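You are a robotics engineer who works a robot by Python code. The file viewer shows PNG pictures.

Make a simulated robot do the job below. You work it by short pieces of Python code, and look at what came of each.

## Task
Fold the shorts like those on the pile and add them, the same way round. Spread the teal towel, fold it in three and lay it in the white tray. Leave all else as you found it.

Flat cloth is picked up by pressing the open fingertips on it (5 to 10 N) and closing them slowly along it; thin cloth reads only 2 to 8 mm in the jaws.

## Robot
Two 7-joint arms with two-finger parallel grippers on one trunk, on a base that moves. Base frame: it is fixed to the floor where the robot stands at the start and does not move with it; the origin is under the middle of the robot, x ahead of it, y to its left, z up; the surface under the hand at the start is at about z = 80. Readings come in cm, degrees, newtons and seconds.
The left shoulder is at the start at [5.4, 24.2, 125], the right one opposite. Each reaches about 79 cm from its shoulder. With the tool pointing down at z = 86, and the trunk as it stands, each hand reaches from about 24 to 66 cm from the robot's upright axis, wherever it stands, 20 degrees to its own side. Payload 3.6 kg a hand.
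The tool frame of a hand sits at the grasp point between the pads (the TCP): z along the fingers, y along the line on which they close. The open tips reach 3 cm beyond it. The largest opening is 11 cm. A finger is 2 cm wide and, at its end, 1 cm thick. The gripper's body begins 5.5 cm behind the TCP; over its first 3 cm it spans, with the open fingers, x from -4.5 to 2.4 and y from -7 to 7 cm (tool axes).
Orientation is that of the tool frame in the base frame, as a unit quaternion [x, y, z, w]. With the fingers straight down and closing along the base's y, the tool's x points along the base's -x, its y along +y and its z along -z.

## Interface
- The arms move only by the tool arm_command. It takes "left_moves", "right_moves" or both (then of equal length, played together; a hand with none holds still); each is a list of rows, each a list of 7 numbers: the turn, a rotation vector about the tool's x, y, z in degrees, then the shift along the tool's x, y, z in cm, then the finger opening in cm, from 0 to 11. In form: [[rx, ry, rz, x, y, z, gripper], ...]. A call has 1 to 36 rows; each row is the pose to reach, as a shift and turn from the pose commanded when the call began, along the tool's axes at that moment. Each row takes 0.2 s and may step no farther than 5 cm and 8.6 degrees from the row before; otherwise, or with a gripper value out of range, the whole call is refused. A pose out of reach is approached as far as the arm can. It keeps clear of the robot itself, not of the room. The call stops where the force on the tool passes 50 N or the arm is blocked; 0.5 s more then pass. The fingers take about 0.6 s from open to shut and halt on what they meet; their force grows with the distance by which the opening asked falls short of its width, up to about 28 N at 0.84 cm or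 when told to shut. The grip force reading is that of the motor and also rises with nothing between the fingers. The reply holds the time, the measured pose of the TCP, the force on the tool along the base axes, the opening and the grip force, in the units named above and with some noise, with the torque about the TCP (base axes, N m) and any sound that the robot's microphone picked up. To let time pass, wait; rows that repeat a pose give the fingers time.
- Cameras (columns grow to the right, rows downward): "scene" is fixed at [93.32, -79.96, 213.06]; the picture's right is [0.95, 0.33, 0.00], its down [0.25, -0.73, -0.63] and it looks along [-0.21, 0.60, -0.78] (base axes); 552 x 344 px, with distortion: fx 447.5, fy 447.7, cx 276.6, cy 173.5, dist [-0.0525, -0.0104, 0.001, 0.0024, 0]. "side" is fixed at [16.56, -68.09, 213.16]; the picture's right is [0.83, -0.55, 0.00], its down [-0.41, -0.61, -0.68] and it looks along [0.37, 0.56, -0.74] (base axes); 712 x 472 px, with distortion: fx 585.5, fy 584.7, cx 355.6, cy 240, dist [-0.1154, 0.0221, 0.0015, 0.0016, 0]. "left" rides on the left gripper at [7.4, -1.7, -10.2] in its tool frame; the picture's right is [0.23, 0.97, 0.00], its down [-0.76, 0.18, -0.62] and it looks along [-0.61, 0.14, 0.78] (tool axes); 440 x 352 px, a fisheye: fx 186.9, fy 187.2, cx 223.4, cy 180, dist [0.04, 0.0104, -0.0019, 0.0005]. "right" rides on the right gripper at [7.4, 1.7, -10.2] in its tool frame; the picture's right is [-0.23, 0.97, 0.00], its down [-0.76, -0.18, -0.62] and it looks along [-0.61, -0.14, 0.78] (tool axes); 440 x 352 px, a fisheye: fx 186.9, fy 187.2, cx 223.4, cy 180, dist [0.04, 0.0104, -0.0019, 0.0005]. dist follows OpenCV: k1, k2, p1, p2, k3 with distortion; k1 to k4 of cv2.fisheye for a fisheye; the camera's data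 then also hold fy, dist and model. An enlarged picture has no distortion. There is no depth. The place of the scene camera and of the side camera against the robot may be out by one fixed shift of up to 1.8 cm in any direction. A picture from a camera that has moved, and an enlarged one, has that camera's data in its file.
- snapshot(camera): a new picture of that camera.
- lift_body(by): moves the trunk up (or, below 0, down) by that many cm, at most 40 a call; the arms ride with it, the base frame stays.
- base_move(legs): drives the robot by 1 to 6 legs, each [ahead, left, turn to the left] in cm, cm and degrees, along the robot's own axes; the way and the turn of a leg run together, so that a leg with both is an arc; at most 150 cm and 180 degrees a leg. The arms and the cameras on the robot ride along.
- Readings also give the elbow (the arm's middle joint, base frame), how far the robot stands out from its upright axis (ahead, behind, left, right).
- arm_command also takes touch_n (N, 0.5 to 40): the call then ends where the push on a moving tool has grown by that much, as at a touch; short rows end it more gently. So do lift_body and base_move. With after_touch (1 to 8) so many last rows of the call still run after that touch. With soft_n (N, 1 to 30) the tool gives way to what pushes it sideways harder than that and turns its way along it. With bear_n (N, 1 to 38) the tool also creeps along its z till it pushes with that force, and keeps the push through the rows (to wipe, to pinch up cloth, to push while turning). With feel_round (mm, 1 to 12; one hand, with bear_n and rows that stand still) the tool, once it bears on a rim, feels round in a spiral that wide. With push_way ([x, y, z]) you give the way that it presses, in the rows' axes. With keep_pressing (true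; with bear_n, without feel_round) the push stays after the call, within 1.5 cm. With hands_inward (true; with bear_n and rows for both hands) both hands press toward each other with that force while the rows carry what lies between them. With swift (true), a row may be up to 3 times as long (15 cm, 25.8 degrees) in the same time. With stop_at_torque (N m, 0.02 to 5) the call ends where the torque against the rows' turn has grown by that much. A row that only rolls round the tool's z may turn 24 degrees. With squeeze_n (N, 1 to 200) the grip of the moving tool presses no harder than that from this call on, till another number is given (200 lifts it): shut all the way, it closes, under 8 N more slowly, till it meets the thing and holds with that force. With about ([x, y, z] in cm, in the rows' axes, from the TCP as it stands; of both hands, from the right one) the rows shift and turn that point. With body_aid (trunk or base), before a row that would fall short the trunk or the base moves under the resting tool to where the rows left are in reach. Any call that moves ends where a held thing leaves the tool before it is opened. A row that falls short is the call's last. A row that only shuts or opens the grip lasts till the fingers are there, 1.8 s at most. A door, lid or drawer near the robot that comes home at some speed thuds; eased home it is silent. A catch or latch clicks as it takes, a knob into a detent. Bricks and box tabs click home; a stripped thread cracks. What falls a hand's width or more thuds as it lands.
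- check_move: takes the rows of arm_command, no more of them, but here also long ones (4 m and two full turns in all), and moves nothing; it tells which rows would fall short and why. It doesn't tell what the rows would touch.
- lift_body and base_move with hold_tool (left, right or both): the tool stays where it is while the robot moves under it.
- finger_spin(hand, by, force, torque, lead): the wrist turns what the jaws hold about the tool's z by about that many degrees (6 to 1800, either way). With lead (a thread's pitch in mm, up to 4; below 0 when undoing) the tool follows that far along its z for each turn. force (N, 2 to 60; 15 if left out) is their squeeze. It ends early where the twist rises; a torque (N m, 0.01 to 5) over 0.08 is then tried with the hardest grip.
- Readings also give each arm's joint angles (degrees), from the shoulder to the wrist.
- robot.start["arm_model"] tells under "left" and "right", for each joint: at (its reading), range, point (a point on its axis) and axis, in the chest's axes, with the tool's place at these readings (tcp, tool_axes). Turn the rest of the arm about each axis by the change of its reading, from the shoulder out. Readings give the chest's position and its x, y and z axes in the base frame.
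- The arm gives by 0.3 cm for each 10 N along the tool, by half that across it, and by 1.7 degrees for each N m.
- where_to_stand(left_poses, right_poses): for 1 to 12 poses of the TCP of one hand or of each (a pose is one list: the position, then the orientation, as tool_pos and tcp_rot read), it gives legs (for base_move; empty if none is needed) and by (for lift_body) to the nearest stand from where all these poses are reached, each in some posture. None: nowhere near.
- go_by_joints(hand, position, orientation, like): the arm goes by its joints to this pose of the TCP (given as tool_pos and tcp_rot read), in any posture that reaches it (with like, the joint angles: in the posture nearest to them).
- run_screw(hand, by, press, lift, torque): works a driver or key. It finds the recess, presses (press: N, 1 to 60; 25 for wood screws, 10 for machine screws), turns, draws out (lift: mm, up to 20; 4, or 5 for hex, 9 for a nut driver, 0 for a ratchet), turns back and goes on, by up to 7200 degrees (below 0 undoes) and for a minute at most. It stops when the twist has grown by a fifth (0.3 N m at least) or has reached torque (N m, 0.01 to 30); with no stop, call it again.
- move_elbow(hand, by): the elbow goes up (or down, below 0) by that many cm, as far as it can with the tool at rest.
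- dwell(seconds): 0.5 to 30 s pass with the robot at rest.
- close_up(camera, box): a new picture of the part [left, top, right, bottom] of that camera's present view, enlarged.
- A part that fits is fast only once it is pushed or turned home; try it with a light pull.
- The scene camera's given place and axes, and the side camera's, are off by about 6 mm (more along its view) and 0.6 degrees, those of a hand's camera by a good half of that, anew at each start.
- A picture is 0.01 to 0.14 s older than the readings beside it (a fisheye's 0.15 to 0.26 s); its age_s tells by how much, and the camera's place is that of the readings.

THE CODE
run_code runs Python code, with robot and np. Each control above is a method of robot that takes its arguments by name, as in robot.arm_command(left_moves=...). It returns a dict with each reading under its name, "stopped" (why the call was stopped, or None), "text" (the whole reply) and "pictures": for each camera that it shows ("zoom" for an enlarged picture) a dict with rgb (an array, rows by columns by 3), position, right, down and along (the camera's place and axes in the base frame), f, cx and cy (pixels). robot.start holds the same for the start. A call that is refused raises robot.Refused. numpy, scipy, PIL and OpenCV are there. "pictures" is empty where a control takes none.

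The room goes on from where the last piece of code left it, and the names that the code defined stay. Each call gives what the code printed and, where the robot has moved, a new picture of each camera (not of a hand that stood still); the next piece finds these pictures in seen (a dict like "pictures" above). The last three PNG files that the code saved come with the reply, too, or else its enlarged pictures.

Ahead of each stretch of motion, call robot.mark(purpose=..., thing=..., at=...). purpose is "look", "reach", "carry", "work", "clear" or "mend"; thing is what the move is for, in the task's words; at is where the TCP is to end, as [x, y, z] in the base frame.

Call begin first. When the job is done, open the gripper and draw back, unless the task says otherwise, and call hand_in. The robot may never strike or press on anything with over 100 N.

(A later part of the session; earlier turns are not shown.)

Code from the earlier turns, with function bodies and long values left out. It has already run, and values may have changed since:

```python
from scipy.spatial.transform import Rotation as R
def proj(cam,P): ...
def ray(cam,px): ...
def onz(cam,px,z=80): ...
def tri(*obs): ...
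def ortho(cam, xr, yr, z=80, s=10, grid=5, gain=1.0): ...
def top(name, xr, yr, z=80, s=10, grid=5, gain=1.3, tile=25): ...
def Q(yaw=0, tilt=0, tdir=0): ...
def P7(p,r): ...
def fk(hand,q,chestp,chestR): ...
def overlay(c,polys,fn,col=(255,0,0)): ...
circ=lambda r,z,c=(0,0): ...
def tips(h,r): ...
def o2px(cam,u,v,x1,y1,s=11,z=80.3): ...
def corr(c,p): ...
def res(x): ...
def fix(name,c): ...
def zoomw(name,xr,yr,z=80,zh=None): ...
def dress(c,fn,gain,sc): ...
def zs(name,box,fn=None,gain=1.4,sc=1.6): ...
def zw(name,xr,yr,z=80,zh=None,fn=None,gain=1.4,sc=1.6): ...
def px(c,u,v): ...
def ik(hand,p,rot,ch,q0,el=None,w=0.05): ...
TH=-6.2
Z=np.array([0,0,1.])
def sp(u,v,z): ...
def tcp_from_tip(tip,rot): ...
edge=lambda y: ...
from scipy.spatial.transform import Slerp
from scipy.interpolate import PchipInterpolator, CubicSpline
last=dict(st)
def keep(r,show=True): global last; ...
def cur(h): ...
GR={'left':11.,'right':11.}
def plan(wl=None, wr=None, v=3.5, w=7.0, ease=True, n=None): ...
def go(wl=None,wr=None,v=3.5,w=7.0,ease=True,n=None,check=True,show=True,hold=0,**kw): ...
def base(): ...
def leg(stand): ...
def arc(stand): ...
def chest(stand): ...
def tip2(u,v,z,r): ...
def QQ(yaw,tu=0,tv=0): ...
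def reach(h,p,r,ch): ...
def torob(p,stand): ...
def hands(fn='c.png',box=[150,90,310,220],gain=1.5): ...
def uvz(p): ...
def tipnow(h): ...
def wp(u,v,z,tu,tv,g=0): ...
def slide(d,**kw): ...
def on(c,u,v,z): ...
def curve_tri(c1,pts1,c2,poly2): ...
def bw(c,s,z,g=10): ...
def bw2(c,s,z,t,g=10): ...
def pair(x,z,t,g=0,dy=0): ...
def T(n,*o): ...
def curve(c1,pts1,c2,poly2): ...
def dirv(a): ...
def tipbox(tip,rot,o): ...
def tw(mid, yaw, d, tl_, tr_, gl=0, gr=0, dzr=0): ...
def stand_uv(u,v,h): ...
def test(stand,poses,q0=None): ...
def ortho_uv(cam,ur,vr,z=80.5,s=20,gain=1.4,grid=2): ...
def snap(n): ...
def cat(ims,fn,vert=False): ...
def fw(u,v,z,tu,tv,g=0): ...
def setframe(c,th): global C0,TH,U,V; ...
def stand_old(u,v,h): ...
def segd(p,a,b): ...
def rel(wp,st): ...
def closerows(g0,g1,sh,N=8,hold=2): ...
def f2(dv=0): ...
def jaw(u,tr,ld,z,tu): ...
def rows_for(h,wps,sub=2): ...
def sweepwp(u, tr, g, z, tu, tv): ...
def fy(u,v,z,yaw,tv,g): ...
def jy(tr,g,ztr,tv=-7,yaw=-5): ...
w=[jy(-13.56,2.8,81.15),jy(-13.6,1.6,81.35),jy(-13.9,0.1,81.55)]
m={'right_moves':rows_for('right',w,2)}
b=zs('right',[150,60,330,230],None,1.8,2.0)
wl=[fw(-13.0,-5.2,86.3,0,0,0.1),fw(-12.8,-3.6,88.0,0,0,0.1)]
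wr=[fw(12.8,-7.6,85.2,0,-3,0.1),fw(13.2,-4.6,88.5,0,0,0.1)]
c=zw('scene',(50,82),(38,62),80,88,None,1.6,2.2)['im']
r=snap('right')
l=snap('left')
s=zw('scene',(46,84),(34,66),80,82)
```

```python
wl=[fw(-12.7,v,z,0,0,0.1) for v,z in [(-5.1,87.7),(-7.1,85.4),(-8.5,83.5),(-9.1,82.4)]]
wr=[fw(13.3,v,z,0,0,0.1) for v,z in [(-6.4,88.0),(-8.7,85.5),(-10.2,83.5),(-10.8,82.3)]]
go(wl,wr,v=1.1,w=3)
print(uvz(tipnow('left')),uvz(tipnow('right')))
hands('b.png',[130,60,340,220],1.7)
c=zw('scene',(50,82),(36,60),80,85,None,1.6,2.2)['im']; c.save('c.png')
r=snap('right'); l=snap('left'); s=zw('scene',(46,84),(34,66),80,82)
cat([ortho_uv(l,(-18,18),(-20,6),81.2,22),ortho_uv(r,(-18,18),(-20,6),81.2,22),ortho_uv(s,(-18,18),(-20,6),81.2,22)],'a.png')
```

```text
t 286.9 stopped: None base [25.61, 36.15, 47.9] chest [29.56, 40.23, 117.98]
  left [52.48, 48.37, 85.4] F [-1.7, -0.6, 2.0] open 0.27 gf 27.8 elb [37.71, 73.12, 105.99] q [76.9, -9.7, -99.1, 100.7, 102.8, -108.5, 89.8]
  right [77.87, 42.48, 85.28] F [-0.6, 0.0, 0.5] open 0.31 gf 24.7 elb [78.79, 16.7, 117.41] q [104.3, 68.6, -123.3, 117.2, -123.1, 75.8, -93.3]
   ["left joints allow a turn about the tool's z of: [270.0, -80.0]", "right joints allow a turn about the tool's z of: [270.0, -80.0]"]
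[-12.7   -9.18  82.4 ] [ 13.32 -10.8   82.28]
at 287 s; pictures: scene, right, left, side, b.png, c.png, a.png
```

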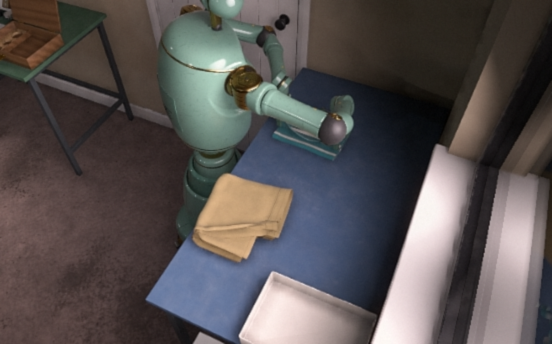

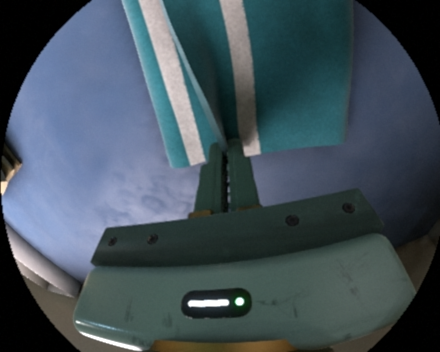

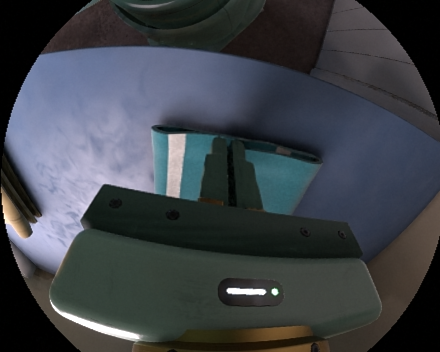

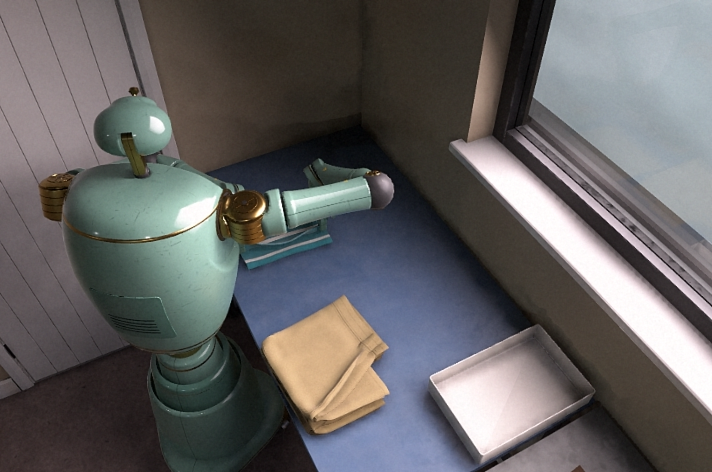

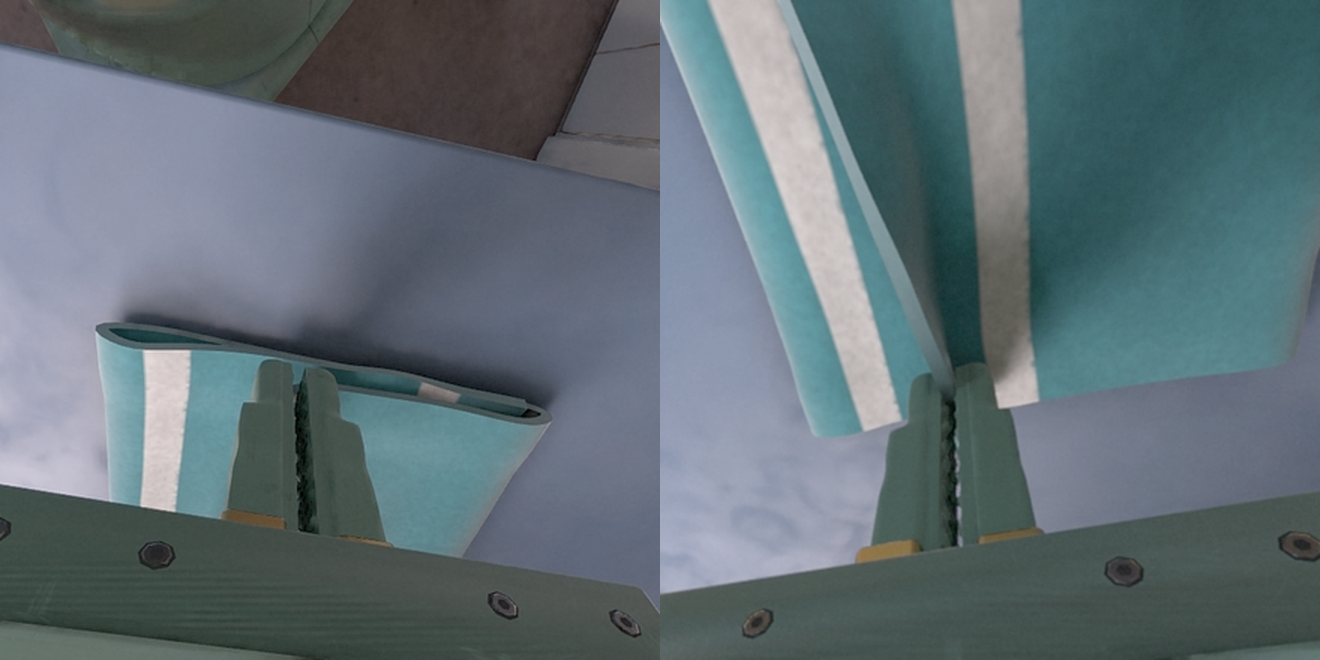

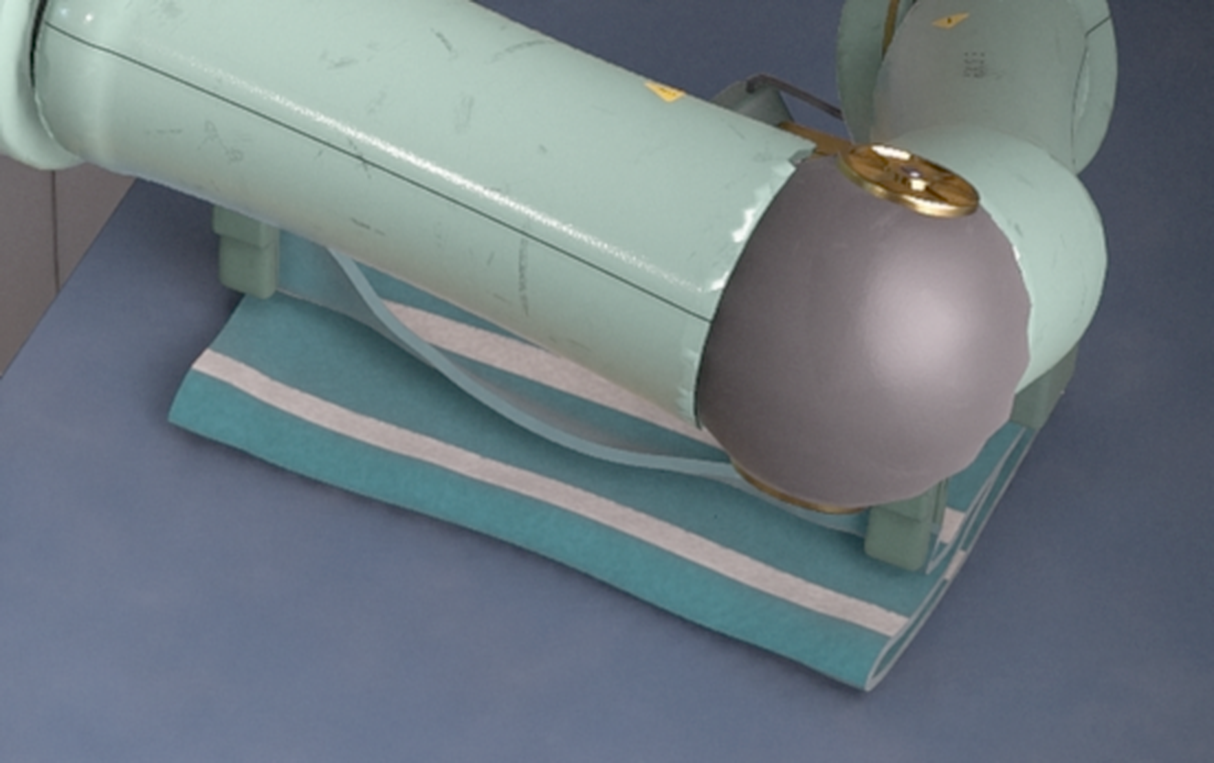

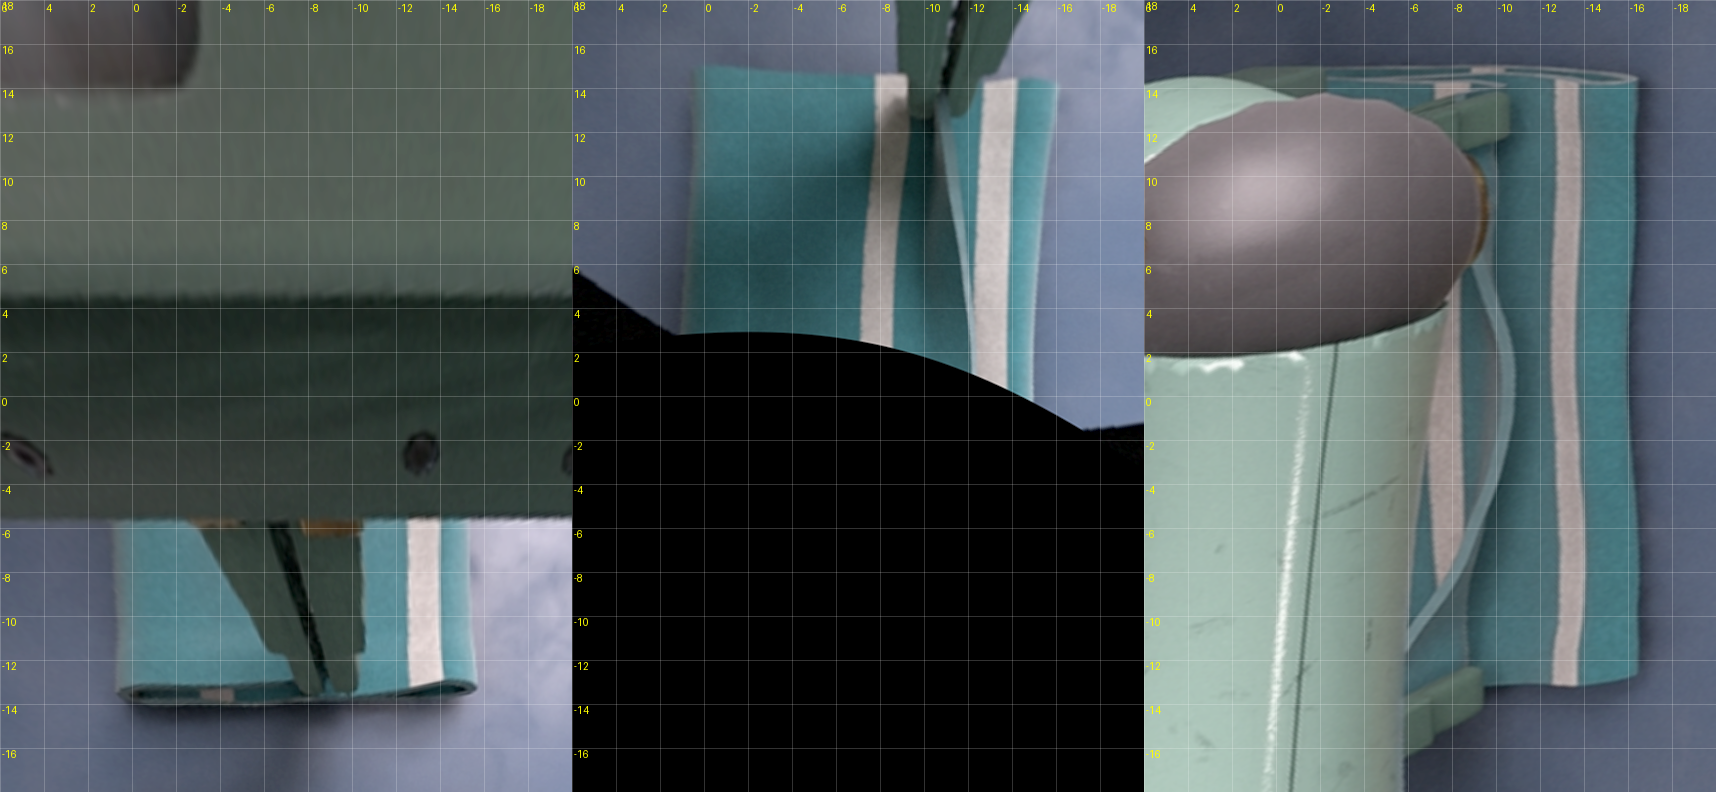

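```python
cat([top('scene',(64,110),(-46,-12),85.7,20,5),top('side',(64,110),(-46,-12),85.7,20,5)],'a.png')
cat([top('scene',(64,110),(-46,-12),80.4,20,5),top('side',(64,110),(-46,-12),80.4,20,5)],'b.png')
TT=-6.2; TC=np.array([87.4,-31.2,0]); TU=dirv(TT); TV=dirv(TT+90)
def tw(u,v,z,tilt=0,g=1.2):
    r=Q(TT-90,tilt,TT); return (tcp_from_tip(TC+u*TU+v*TV+z*Z,r),r,g)
def pw(u,v,z,tilt=0,g=1.2,dy=0):
    r=Q(TH-90+dy,tilt,TH); return (tcp_from_tip(sp(u,v,z),r),r,g)
def rw(a,l,z,yaw,st=None,g=8):
    st=st if st is not None else base(); r=Q(st[2]+yaw); p=np.array([st[0],st[1],z])+R.from_euler('z',st[2],degrees=True).apply([a,l,0]); return (tcp_from_tip(p,r),r,g)
b=tuple(base()); L=rw(35,10,93,-30)
q=test(b,[(L,pw(12,-7.3,87,0)),(L,pw(9.7,-7.3,81,0)),(L,pw(8,-7.3,95,10)),(L,pw(8,-7.3,110,25))])
for st in ((21,-8,45),(21.5,-7,48),(21,-10,42)):
    print(st); L2=rw(35,10,93,-30,st)
    test(st,[(L2,tw(-19,0,110,25)),(L2,tw(-17,0,104,20)),(L2,tw(-5,0,94,10)),(L2,tw(7.3,0,81.5,0)),(L2,tw(9.7,0,81.2,0))],q)
```

```text
| left d31.4 e0.0 q[93, 33, -90, 129, 120, -110, 101] wr[ 35.  10. 115.] el[ 20.  88. 115.] | right d36.8 e0.0 q[101, 65, -110, 116, -123, 88, -7] wr[ 42. -32. 109.] el[ 79.  19. 117.]
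 | left d31.4 e0.0 q[93, 33, -90, 129, 120, -110, 101] wr[ 35.  10. 115.] el[ 20.  88. 115.] | right d37.2 e0.0 q[93, 61, -112, 115, -128, 79, 2] wr[ 41. -30. 103.] el[ 79.  20. 115.]
 | left d31.4 e0.0 q[93, 33, -90, 129, 120, -110, 101] wr[ 35.  10. 115.] el[ 20.  88. 115.] | right d30.7 e0.0 q[114, 61, -110, 130, -130, 104, 3] wr[ 38. -25. 117.] el[ 79.  20. 121.]
 | left d31.4 e0.0 q[93, 33, -90, 129, 120, -110, 101] wr[ 35.  10. 115.] el[ 20.  88. 115.] | right d30.5 e0.0 q[140, 52, -110, 130, -127, 127, -6] wr[ 35. -20. 130.] el[ 76.  22. 131.]
(21, -8, 45)
 | left d31.4 e0.0 q[93, 33, -90, 129, 120, -110, 101] wr[ 35.  10. 115.] el[ 18.  44. 115.] | right d21.9 e2.7 q[101, 131, -54, 141, -125, 130, -76] wr[ 14. -44. 132.] el[ 48. -51. 119.]
 | left d31.4 e0.0 q[93, 33, -90, 129, 120, -110, 101] wr[ 35.  10. 115.] el[ 18.  44. 115.] | right d22.9 e2.0 q[98, 132, -70, 141, -126, 113, -68] wr[ 16. -47. 126.] el[ 47. -51. 119.]
 | left d31.4 e0.0 q[93, 33, -90, 129, 120, -110, 101] wr[ 35.  10. 115.] el[ 18.  44. 115.] | right d37.2 e0.0 q[95, 115, -92, 115, -127, 94, -66] wr[ 25. -56. 116.] el[ 56. -48. 118.]
 | left d31.4 e0.0 q[93, 33, -90, 129, 120, -110, 101] wr[ 35.  10. 115.] el[ 18.  44. 115.] | right d54.9 e0.0 q[78, 84, -98, 60, -99, 76, -87] wr[ 35. -69. 104.] el[ 69. -38. 115.]
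 | left d31.4 e0.0 q[93, 33, -90, 129, 120, -110, 101] wr[ 35.  10. 115.] el[ 18.  44. 115.] | right d57.3 e0.0 q[77, 77, -97, 47, -96, 79, -95] wr[ 37. -71. 103.] el[ 70. -35. 114.]
(21.5, -7, 48)
 | left d31.4 e0.0 q[93, 33, -90, 129, 120, -110, 101] wr[ 35.  10. 115.] el[ 16.  45. 115.] | right d22.0 e2.6 q[100, 142, -54, 141, -120, 124, -79] wr[ 10. -45. 132.] el[ 44. -49. 119.]
 | left d31.4 e0.0 q[93, 33, -90, 129, 120, -110, 101] wr[ 35.  10. 115.] el[ 16.  45. 115.] | right d22.9 e2.0 q[95, 143, -70, 141, -120, 106, -71] wr[ 12. -48. 126.] el[ 44. -49. 120.]
 | left d31.4 e0.0 q[93, 33, -90, 129, 120, -110, 101] wr[ 35.  10. 115.] el[ 16.  45. 115.] | right d36.8 e0.0 q[91, 122, -90, 116, -124, 90, -67] wr[ 21. -58. 116.] el[ 55. -47. 120.]
 | left d31.4 e0.0 q[93, 33, -90, 129, 120, -110, 101] wr[ 35.  10. 115.] el[ 16.  45. 115.] | right d54.4 e0.0 q[79, 89, -102, 62, -95, 73, -88] wr[ 30. -71. 104.] el[ 69. -37. 116.]
 | left d31.4 e0.0 q[93, 33, -90, 129, 120, -110, 101] wr[ 35.  10. 115.] el[ 16.  45. 115.] | right d56.8 e0.0 q[78, 84, -102, 50, -91, 75, -95] wr[ 32. -73. 103.] el[ 71. -34. 115.]
(21, -10, 42)
 | left d31.4 e0.0 q[93, 33, -90, 129, 120, -110, 101] wr[ 35.  10. 115.] el[ 21.  42. 115.] | right d21.5 e3.0 q[104, 117, -56, 141, -134, 141, -74] wr[ 18. -42. 132.] el[ 53. -53. 118.]
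 | left d31.4 e0.0 q[93, 33, -90, 129, 120, -110, 101] wr[ 35.  10. 115.] el[ 21.  42. 115.] | right d22.5 e2.3 q[105, 120, -74, 141, -133, 124, -65] wr[ 20. -44. 126.] el[ 52. -53. 117.]
 | left d31.4 e0.0 q[93, 33, -90, 129, 120, -110, 101] wr[ 35.  10. 115.] el[ 21.  42. 115.] | right d37.1 e0.0 q[102, 108, -96, 115, -131, 98, -63] wr[ 29. -54. 116.] el[ 58. -50. 117.]
 | left d31.4 e0.0 q[93, 33, -90, 129, 120, -110, 101] wr[ 35.  10. 115.] el[ 21.  42. 115.] | right d55.0 e0.0 q[81, 78, -97, 60, -103, 79, -84] wr[ 40. -66. 104.] el[ 69. -39. 114.]
 | left d31.4 e0.0 q[93, 33, -90, 129, 120, -110, 101] wr[ 35.  10. 115.] el[ 21.  42. 115.] | right d57.4 e0.0 q[80, 72, -97, 47, -100, 80, -92] wr[ 42. -67. 103.] el[ 70. -37. 113.]
at 287 s; pictures: a.png, b.png
```

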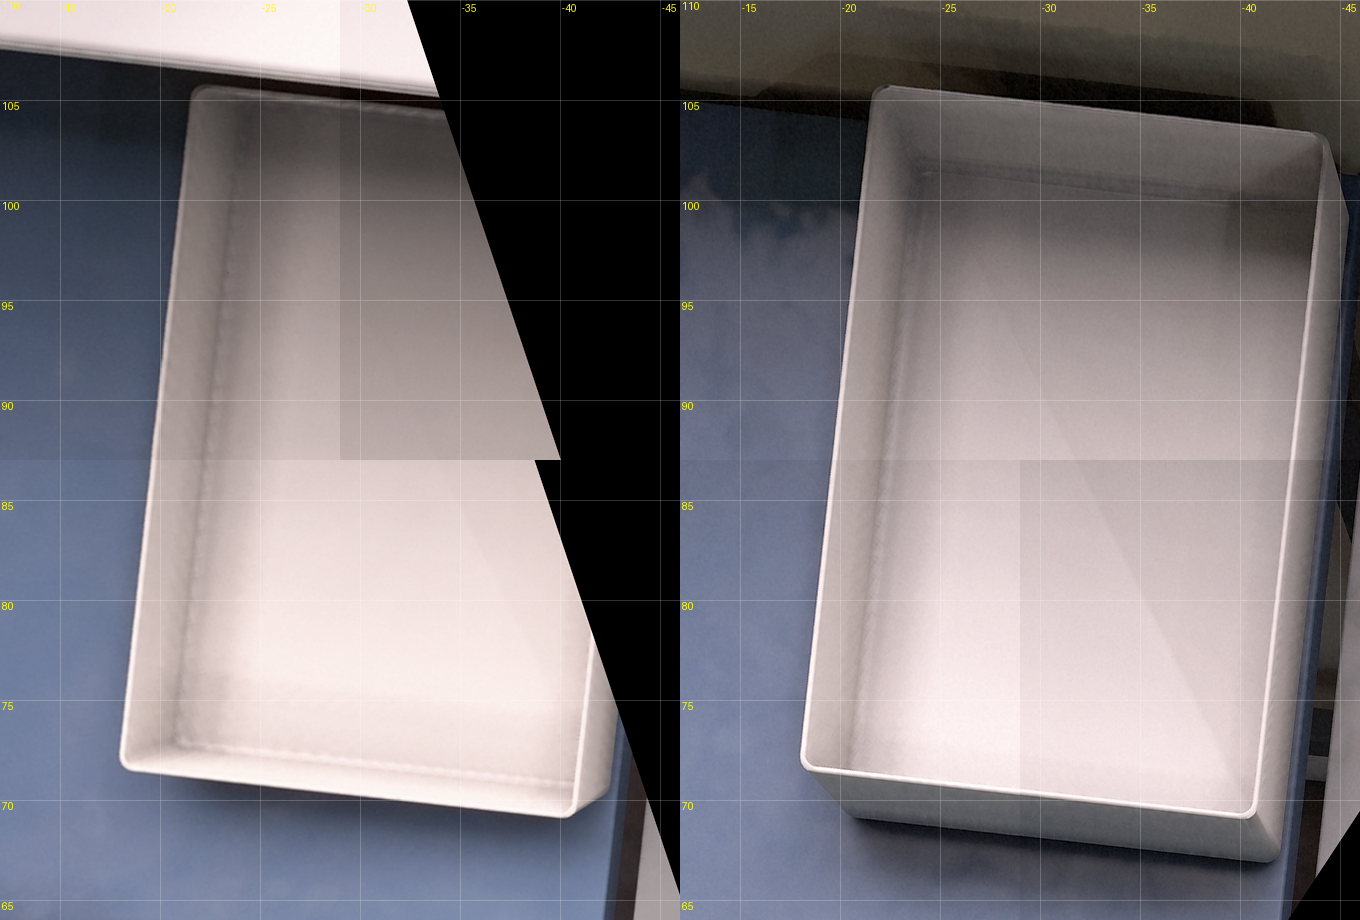

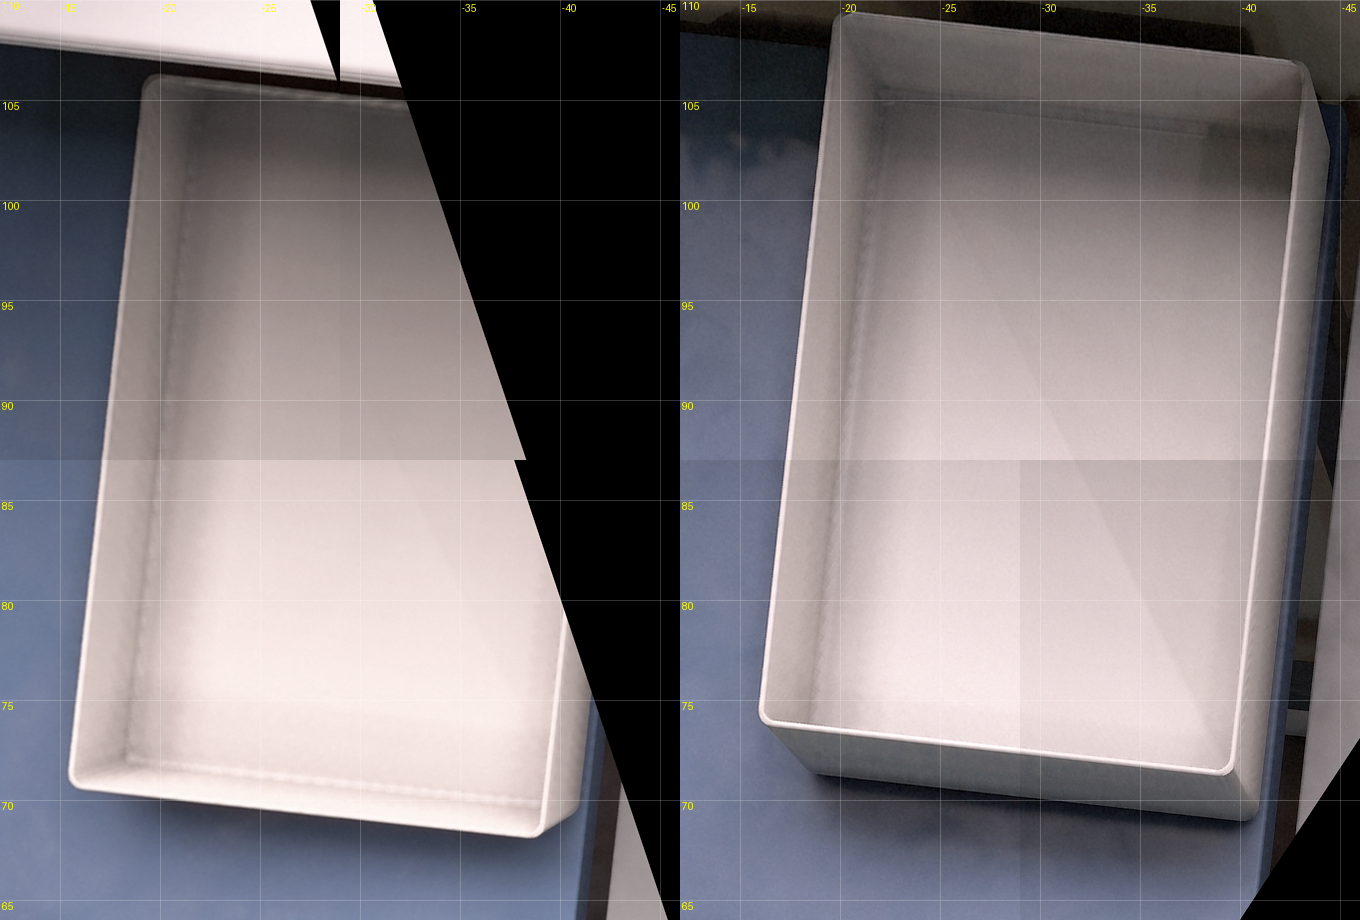

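```python
L=rw(33,-2,95,-45)
wl=[jaw(-12.7,-8.9,-12.5,83.3,0),jaw(-12.7,-10.8,-16.3,83.6,0),fw(-12.7,-12.5,86.5,0,0,6.5),L]
wr=[jaw(13.3,-10.55,-14.0,82.8,0),jaw(13.3,-11.9,-17.4,83.0,0),fw(13.0,-13.0,85.5,0,0,6.5),pw(9.9,-7.3,86.5,0,6.5)]
# timed by hand: opening and tipping first, then the flowing move
m1={'left_moves':rows_for('left',wl[:2],3),'right_moves':rows_for('right',wr[:2],3)}
def chain(h,first,rest,n):
    p0,r0=cur(h); a=first[-1]; P=np.array([a[0]]+[x[0] for x in rest]); Rs=R.concatenate([a[1]]+[x[1] for x in rest]); G=[a[2]]+[x[2] for x in rest]
    T=np.array([0,0.16,1.0]); s=np.arange(1,n+1)/n; s=np.where(s>0.8,0.8+(s-0.8)-(s-0.8)**2/0.4,s)/0.9; s=np.clip(s,0,1)
    p=PchipInterpolator(T,P)(s); rr=Slerp(T,Rs)(s); g=np.interp(s,T,G)
    return np.c_[np.degrees((r0.inv()*rr).as_rotvec()),r0.inv().apply(p-p0),g].round(3).tolist()
m={'left_moves':m1['left_moves']+chain('left',wl[:2],wl[2:],15),'right_moves':m1['right_moves']+chain('right',wr[:2],wr[2:],15)}
c=robot.check_move(**m)['text']; print(c)
q=test(tuple(base()),[(L,wr[-1])])
if 'every row is in reach' in c and 'fall short' not in c:
    robot.mark(purpose="clear",thing="teal towel",at=[float(x) for x in wr[-1][0]])
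    keep(robot.arm_command(**m)); GR['left']=8; GR['right']=6.5
r=snap('right'); l=snap('left'); s=zw('scene',(46,84),(34,66),80,82)
cat([ortho_uv(l,(-18,18),(-20,6),81.2,22),ortho_uv(r,(-18,18),(-20,6),81.2,22),ortho_uv(s,(-18,18),(-20,6),81.2,22)],'a.png')
c=zw('scene',(50,82),(36,60),80,85,None,1.6,2.2)['im']; c.save('c.png')
```

```text
left hand would fall short: row 3, 4, 5, 6, 7, 8, 9, 10, 11, 12, 13, 14, 15, 16, 17, 18, 19, 20, 21 (row 3: the arm would meet the robot's body; short by 0.5 cm and 0.0 degrees; another posture of the arm reaches the last pose; with body_aid the robot looks for a place from which the rows are in reach)
 | left d36.9 e0.0 q[97, 9, -90, 116, 124, -110, 97] wr[ 33.  -2. 117.] el[ 32.  82. 117.] | right d35.5 e0.0 q[100, 64, -109, 119, -125, 88, -2] wr[ 41. -30. 108.] el[ 79.  19. 117.]
at 287 s; pictures: scene, side, a.png, c.png
```

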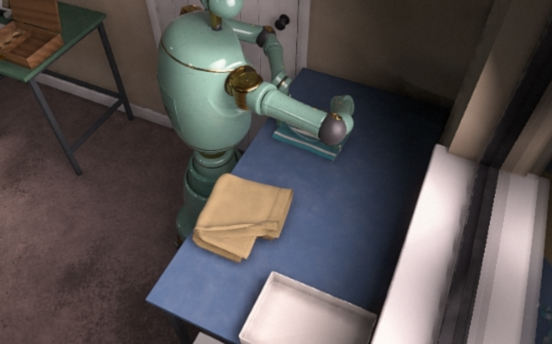

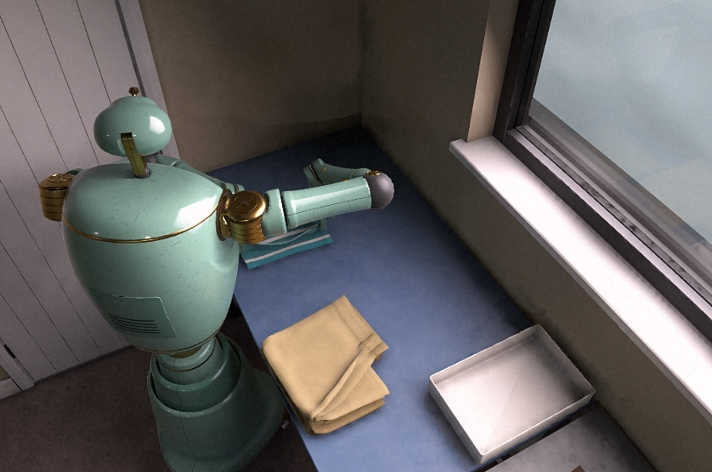

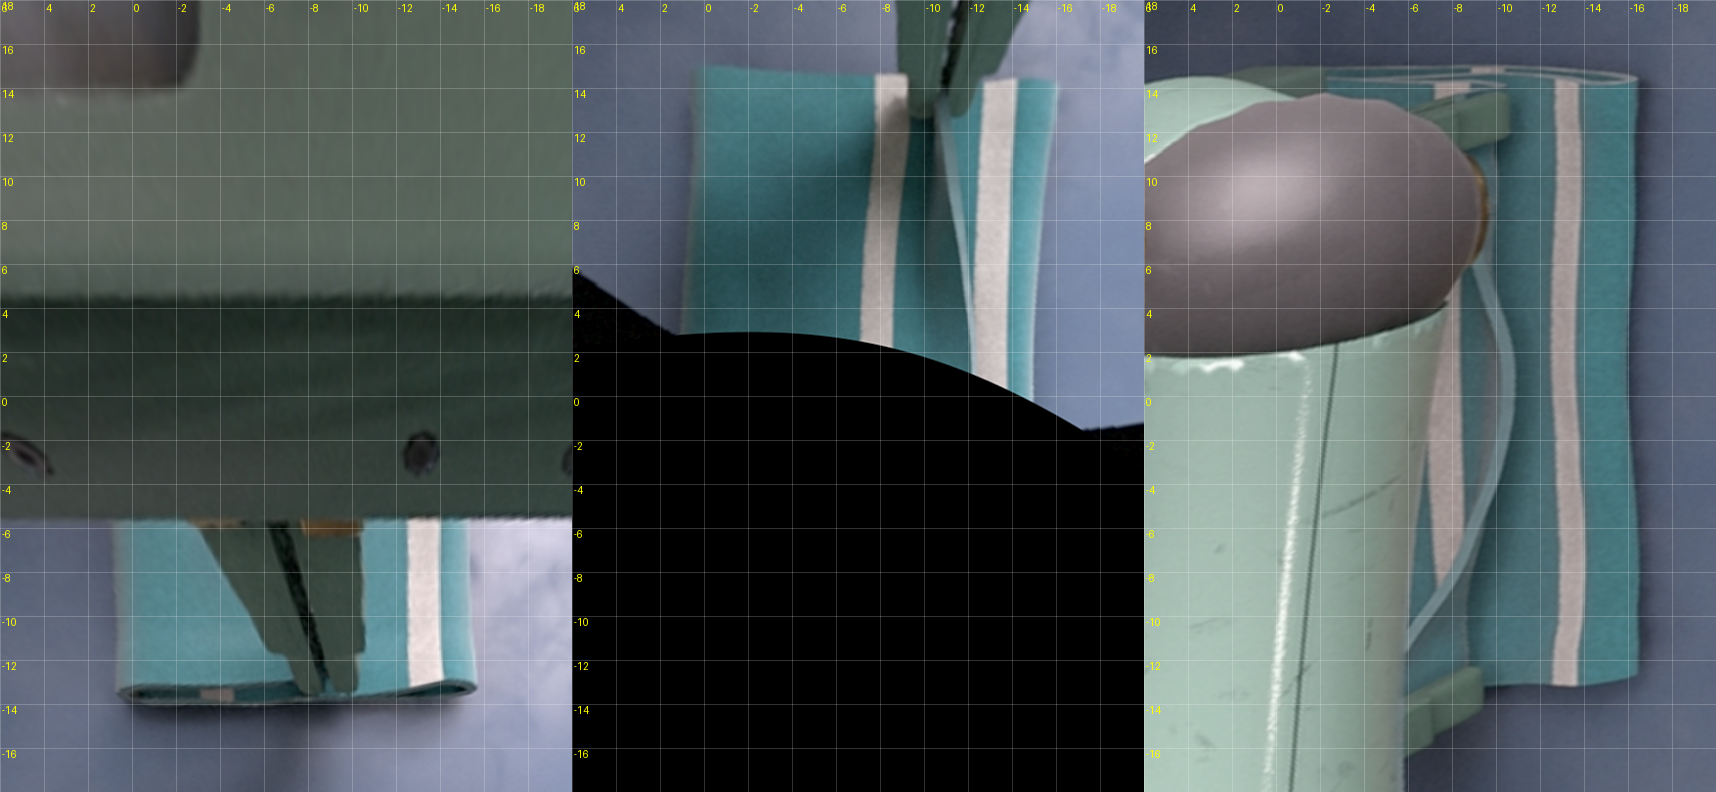

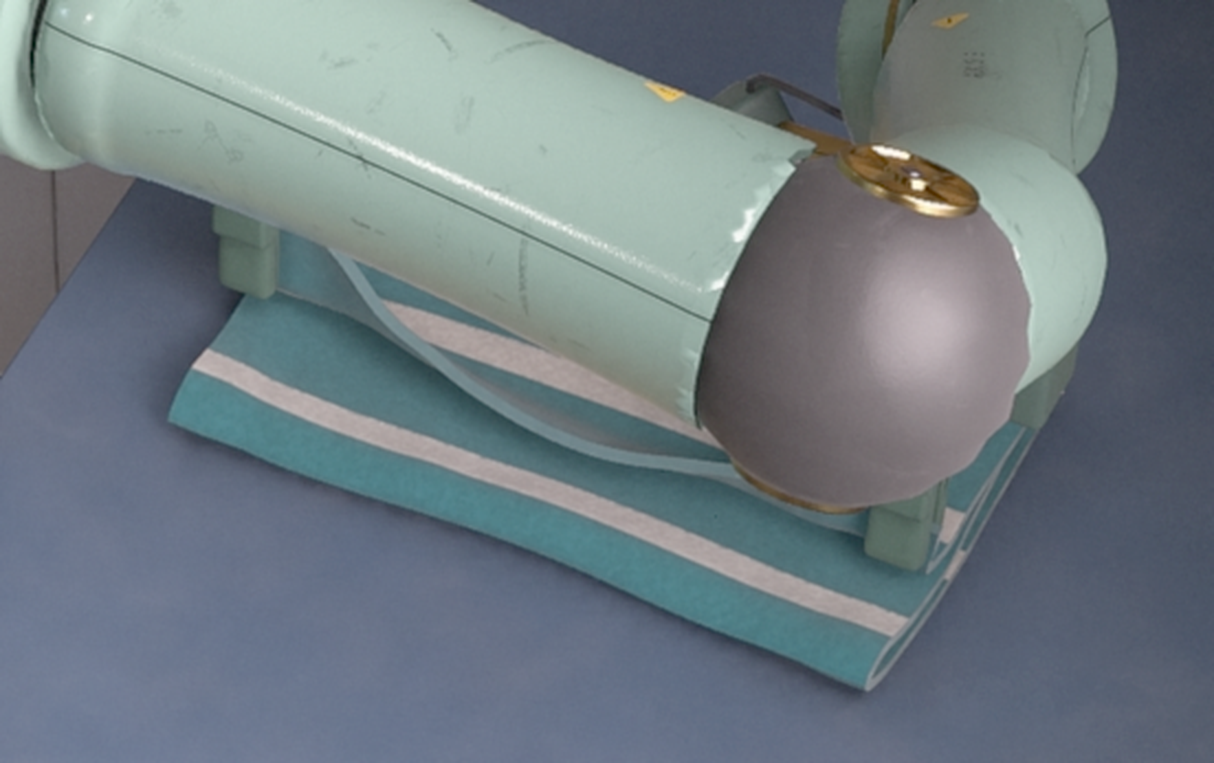

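```python
L=rw(37,-2,94,-50)
wl=[jaw(-11.9,-8.8,-12.3,83.2,0),jaw(-10.2,-10.7,-16.0,83.6,0),fw(-8.3,-11.5,86.5,0,0,6.0),L]
m={'left_moves':rows_for('left',wl[:2],3)+chain('left',wl[:2],wl[2:],15),'right_moves':rows_for('right',wr[:2],3)+chain('right',wr[:2],wr[2:],15)}
c=robot.check_move(**m)['text']; print(c)
q=test(tuple(base()),[(L,wr[-1])])
if 'every row is in reach' in c and 'fall short' not in c:
    robot.mark(purpose="clear",thing="teal towel",at=[float(x) for x in wr[-1][0]])
    keep(robot.arm_command(**m)); GR['left']=8; GR['right']=6.5
    r=snap('right'); l=snap('left'); s=zw('scene',(46,84),(34,66),80,82)
    cat([ortho_uv(l,(-18,18),(-20,6),81.2,22),ortho_uv(r,(-18,18),(-20,6),81.2,22),ortho_uv(s,(-18,18),(-20,6),81.2,22)],'a.png')
    c=zw('scene',(50,82),(36,60),80,85,None,1.6,2.2)['im']; c.save('c.png')
```

```text
every row is in reach
 | left d39.8 e0.0 q[93, 10, -88, 109, 122, -113, 86] wr[ 37.  -2. 116.] el[ 31.  83. 115.] | right d35.5 e0.0 q[100, 64, -109, 119, -125, 88, -2] wr[ 41. -30. 108.] el[ 79.  19. 117.]
t 291.5 stopped: None base [25.61, 36.15, 47.9] chest [29.57, 40.25, 117.95]
  left [51.82, 62.37, 96.96] F [-1.7, -0.2, 1.4] open 8.06 gf 0.1 elb [31.39, 82.9, 113.91] q [91.5, 11.1, -86.1, 110.5, 122.6, -116.1, 87.7]
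  right [75.1, 46.47, 89.52] F [-0.8, -0.6, 0.2] open 6.39 gf 0.1 elb [79.41, 19.0, 116.57] q [98.0, 64.6, -107.2, 120.4, -125.8, 89.3, -1.9]
   ["left joints allow a turn about the tool's z of: [290.0, -150.0]", "right joints allow a turn about the tool's z of: [180.0, -180.0]"]
at 292 s; pictures: scene, right, left, side, a.png, c.png
```

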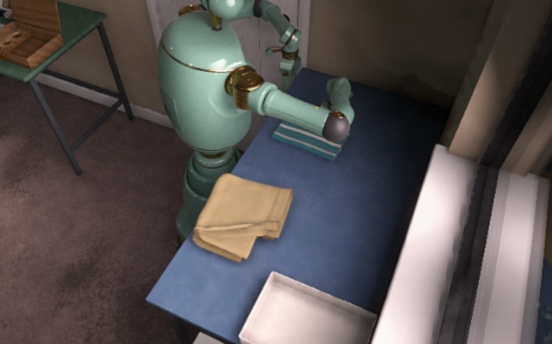

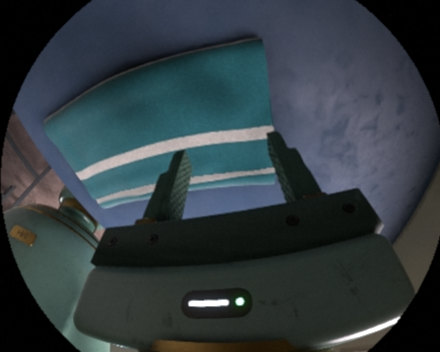

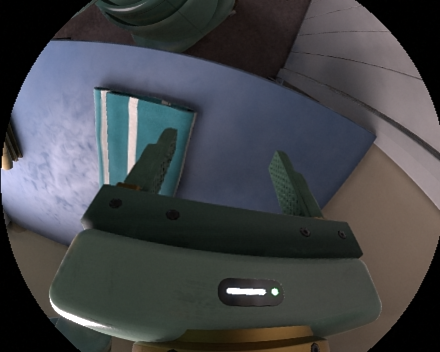

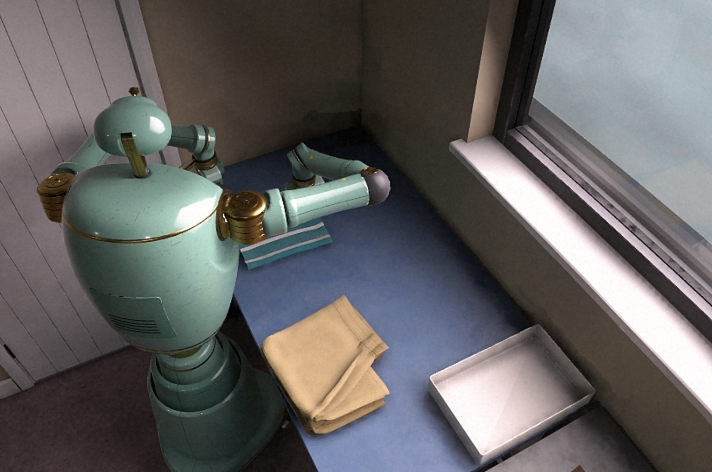

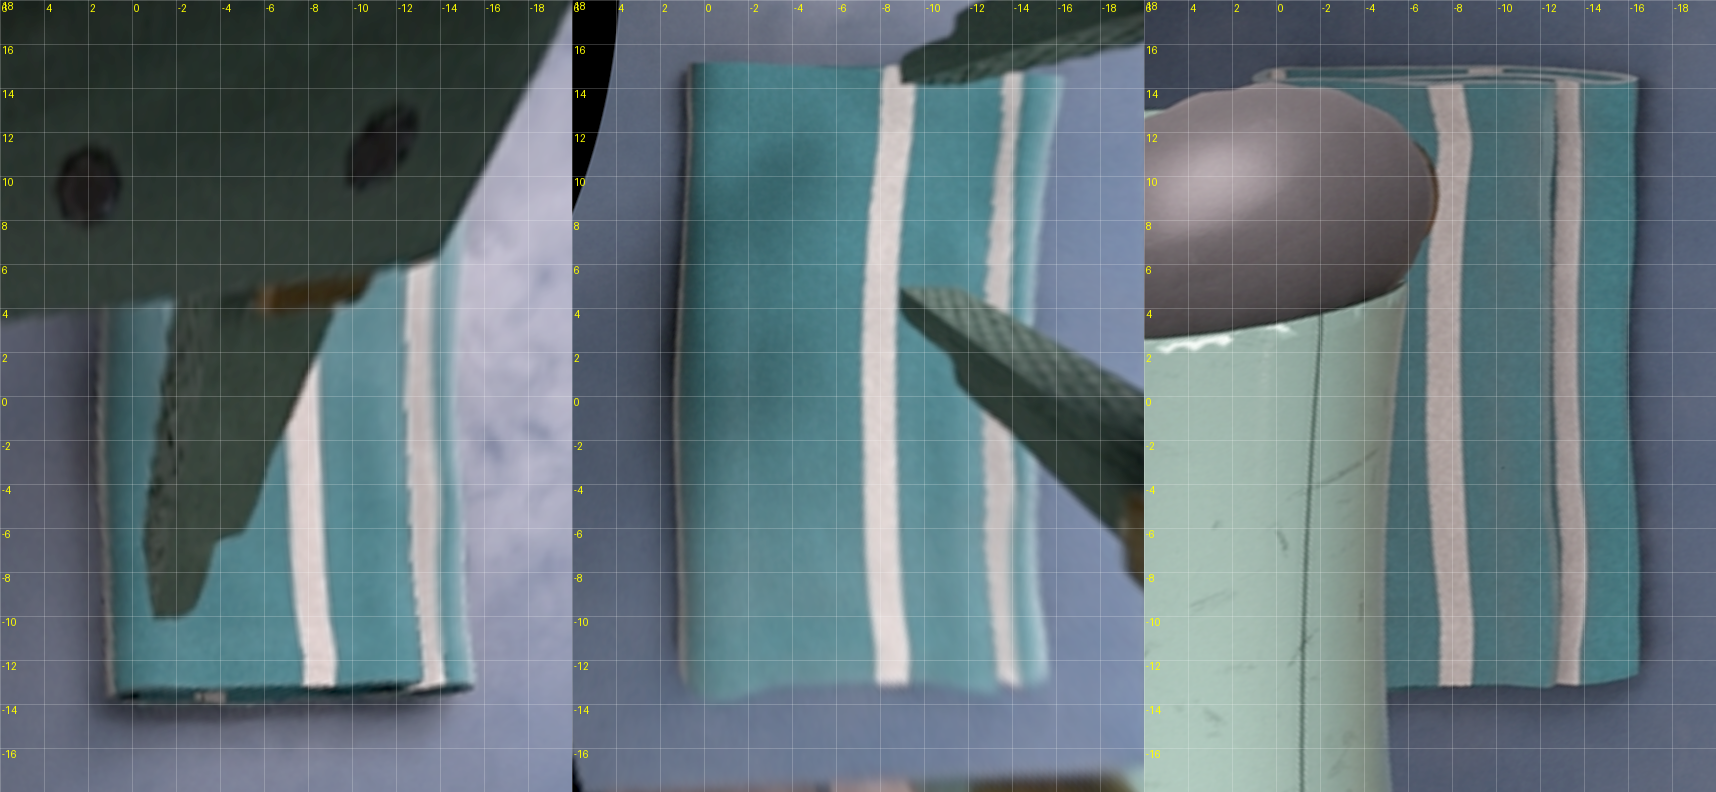

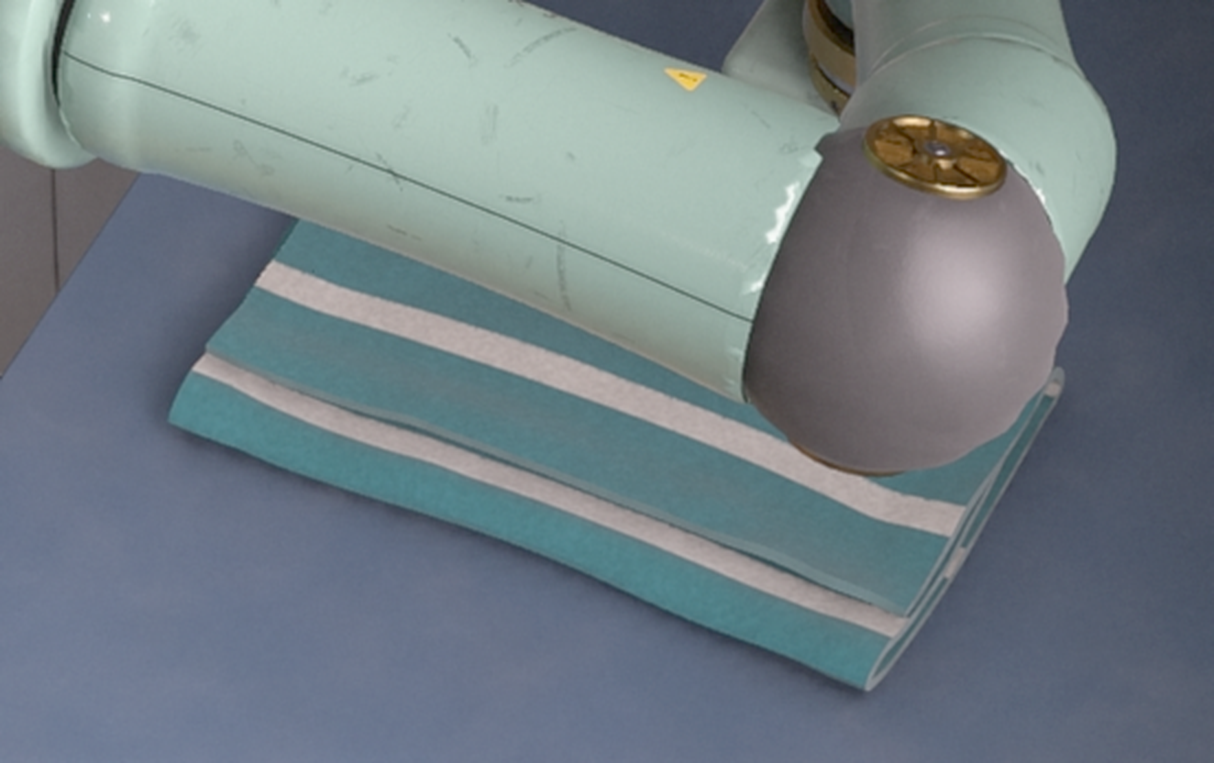

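```python
w=[pw(9.65,-7.1,83.5,0,6.5),pw(9.65,-7.1,81.25,0,6.5)]
robot.mark(purpose="reach",thing="teal towel",at=[float(x) for x in w[-1][0]])
if go(None,w,v=1.4,show=False):
    keep(robot.arm_command(right_moves=[[0,0,0,0,0,0,6.5]]*5,bear_n=10))
print(uvz(tipnow('right')),last['right_wrist_torque'])
zs('right',[110,40,350,230],'b.png',1.6,2.0);
```

```text
t 294.3 stopped: None base [25.61, 36.15, 47.9] chest [29.54, 40.23, 117.91]
  left [51.8, 62.32, 96.97] F [-2.0, -0.1, 1.5] open 8.06 gf 0.1 elb [31.5, 82.91, 113.9] q [91.6, 11.0, -86.1, 110.4, 122.7, -116.1, 87.7]
  right [74.83, 46.74, 83.99] F [1.0, -1.1, 8.1] open 6.39 gf 0.1 elb [79.5, 20.42, 114.42] q [91.5, 61.6, -109.9, 116.4, -128.7, 80.4, 2.8]
   ["right joints allow a turn about the tool's z of: [180.0, -180.0]"]
[ 9.61 -7.08 80.99] [0.01, -0.26, 0.02]
at 294 s; pictures: scene, right, side, b.png
```

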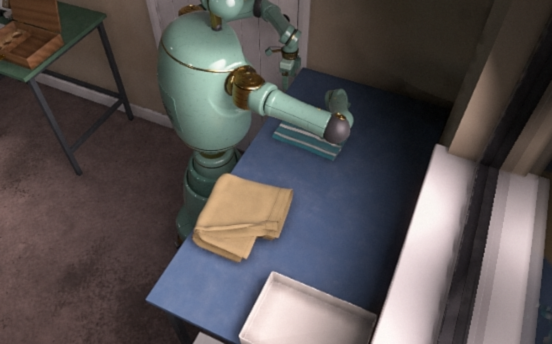

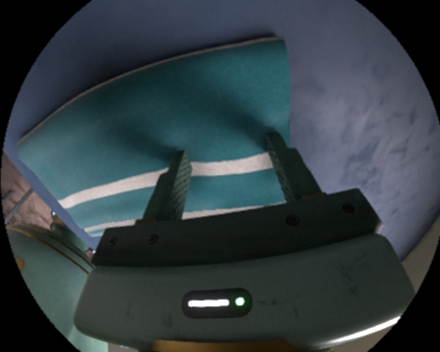

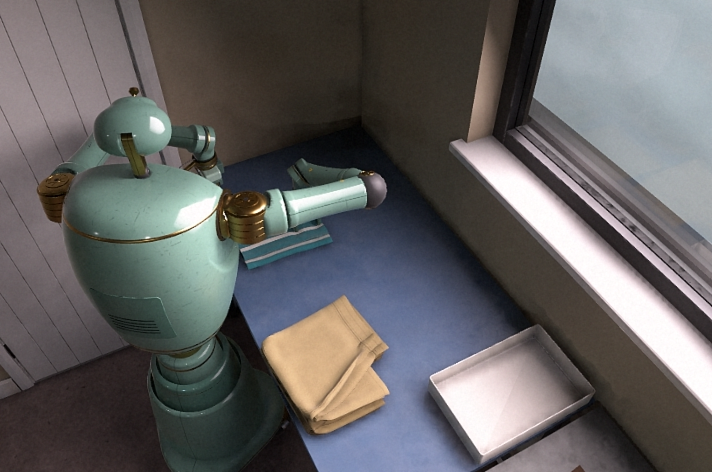

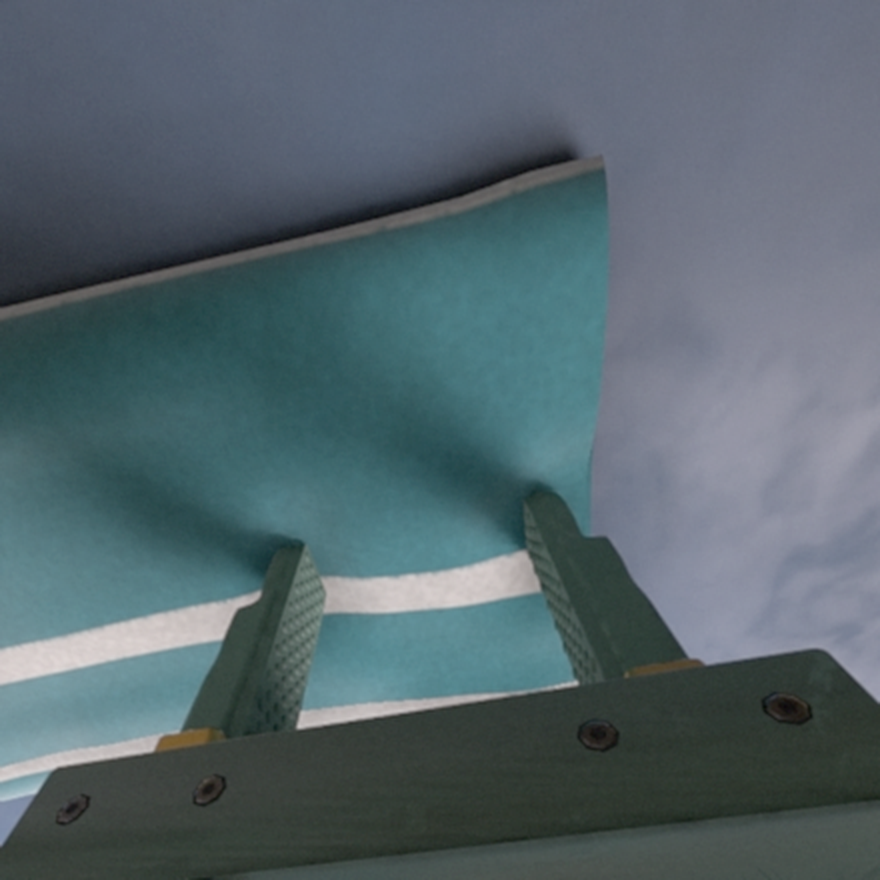

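```python
robot.mark(purpose="carry",thing="teal towel",at=[float(x) for x in tw(7.5,0,81.5)[0]])
keep(robot.arm_command(right_moves=closerows(6.5,1.3,0.0,12,1),bear_n=10)); GR['right']=1.3
print(uvz(tipnow('right')),last['right_wrist_torque'])
b=zs('right',[130,30,330,230],None,1.6,2.0)['im']
c=zw('scene',(66,82),(36,58),80,85,None,1.6,2.0)['im']
cat([b,c],'b.png')
zw('side',(60,82),(36,56),80,85,'c.png',1.6,1.6);
```

```text
t 299.1 stopped: None base [25.61, 36.15, 47.9] chest [29.51, 40.23, 117.92]
  left [51.79, 62.32, 96.98] F [-1.4, -0.8, 1.8] open 8.06 gf 0.0 elb [31.5, 82.91, 113.9] q [91.6, 11.0, -86.1, 110.5, 122.7, -116.1, 87.8]
  right [74.82, 46.78, 84.04] F [-0.6, -1.5, 10.9] open 1.67 gf 13.4 elb [79.5, 20.42, 114.42] q [91.4, 61.7, -109.7, 116.4, -128.7, 80.4, 2.6]
   ["right joints allow a turn about the tool's z of: [180.0, -180.0]"]
[ 9.59 -7.04 81.04] [-0.02, -0.18, 0.03]
at 299 s; pictures: scene, right, side, b.png, c.png
```

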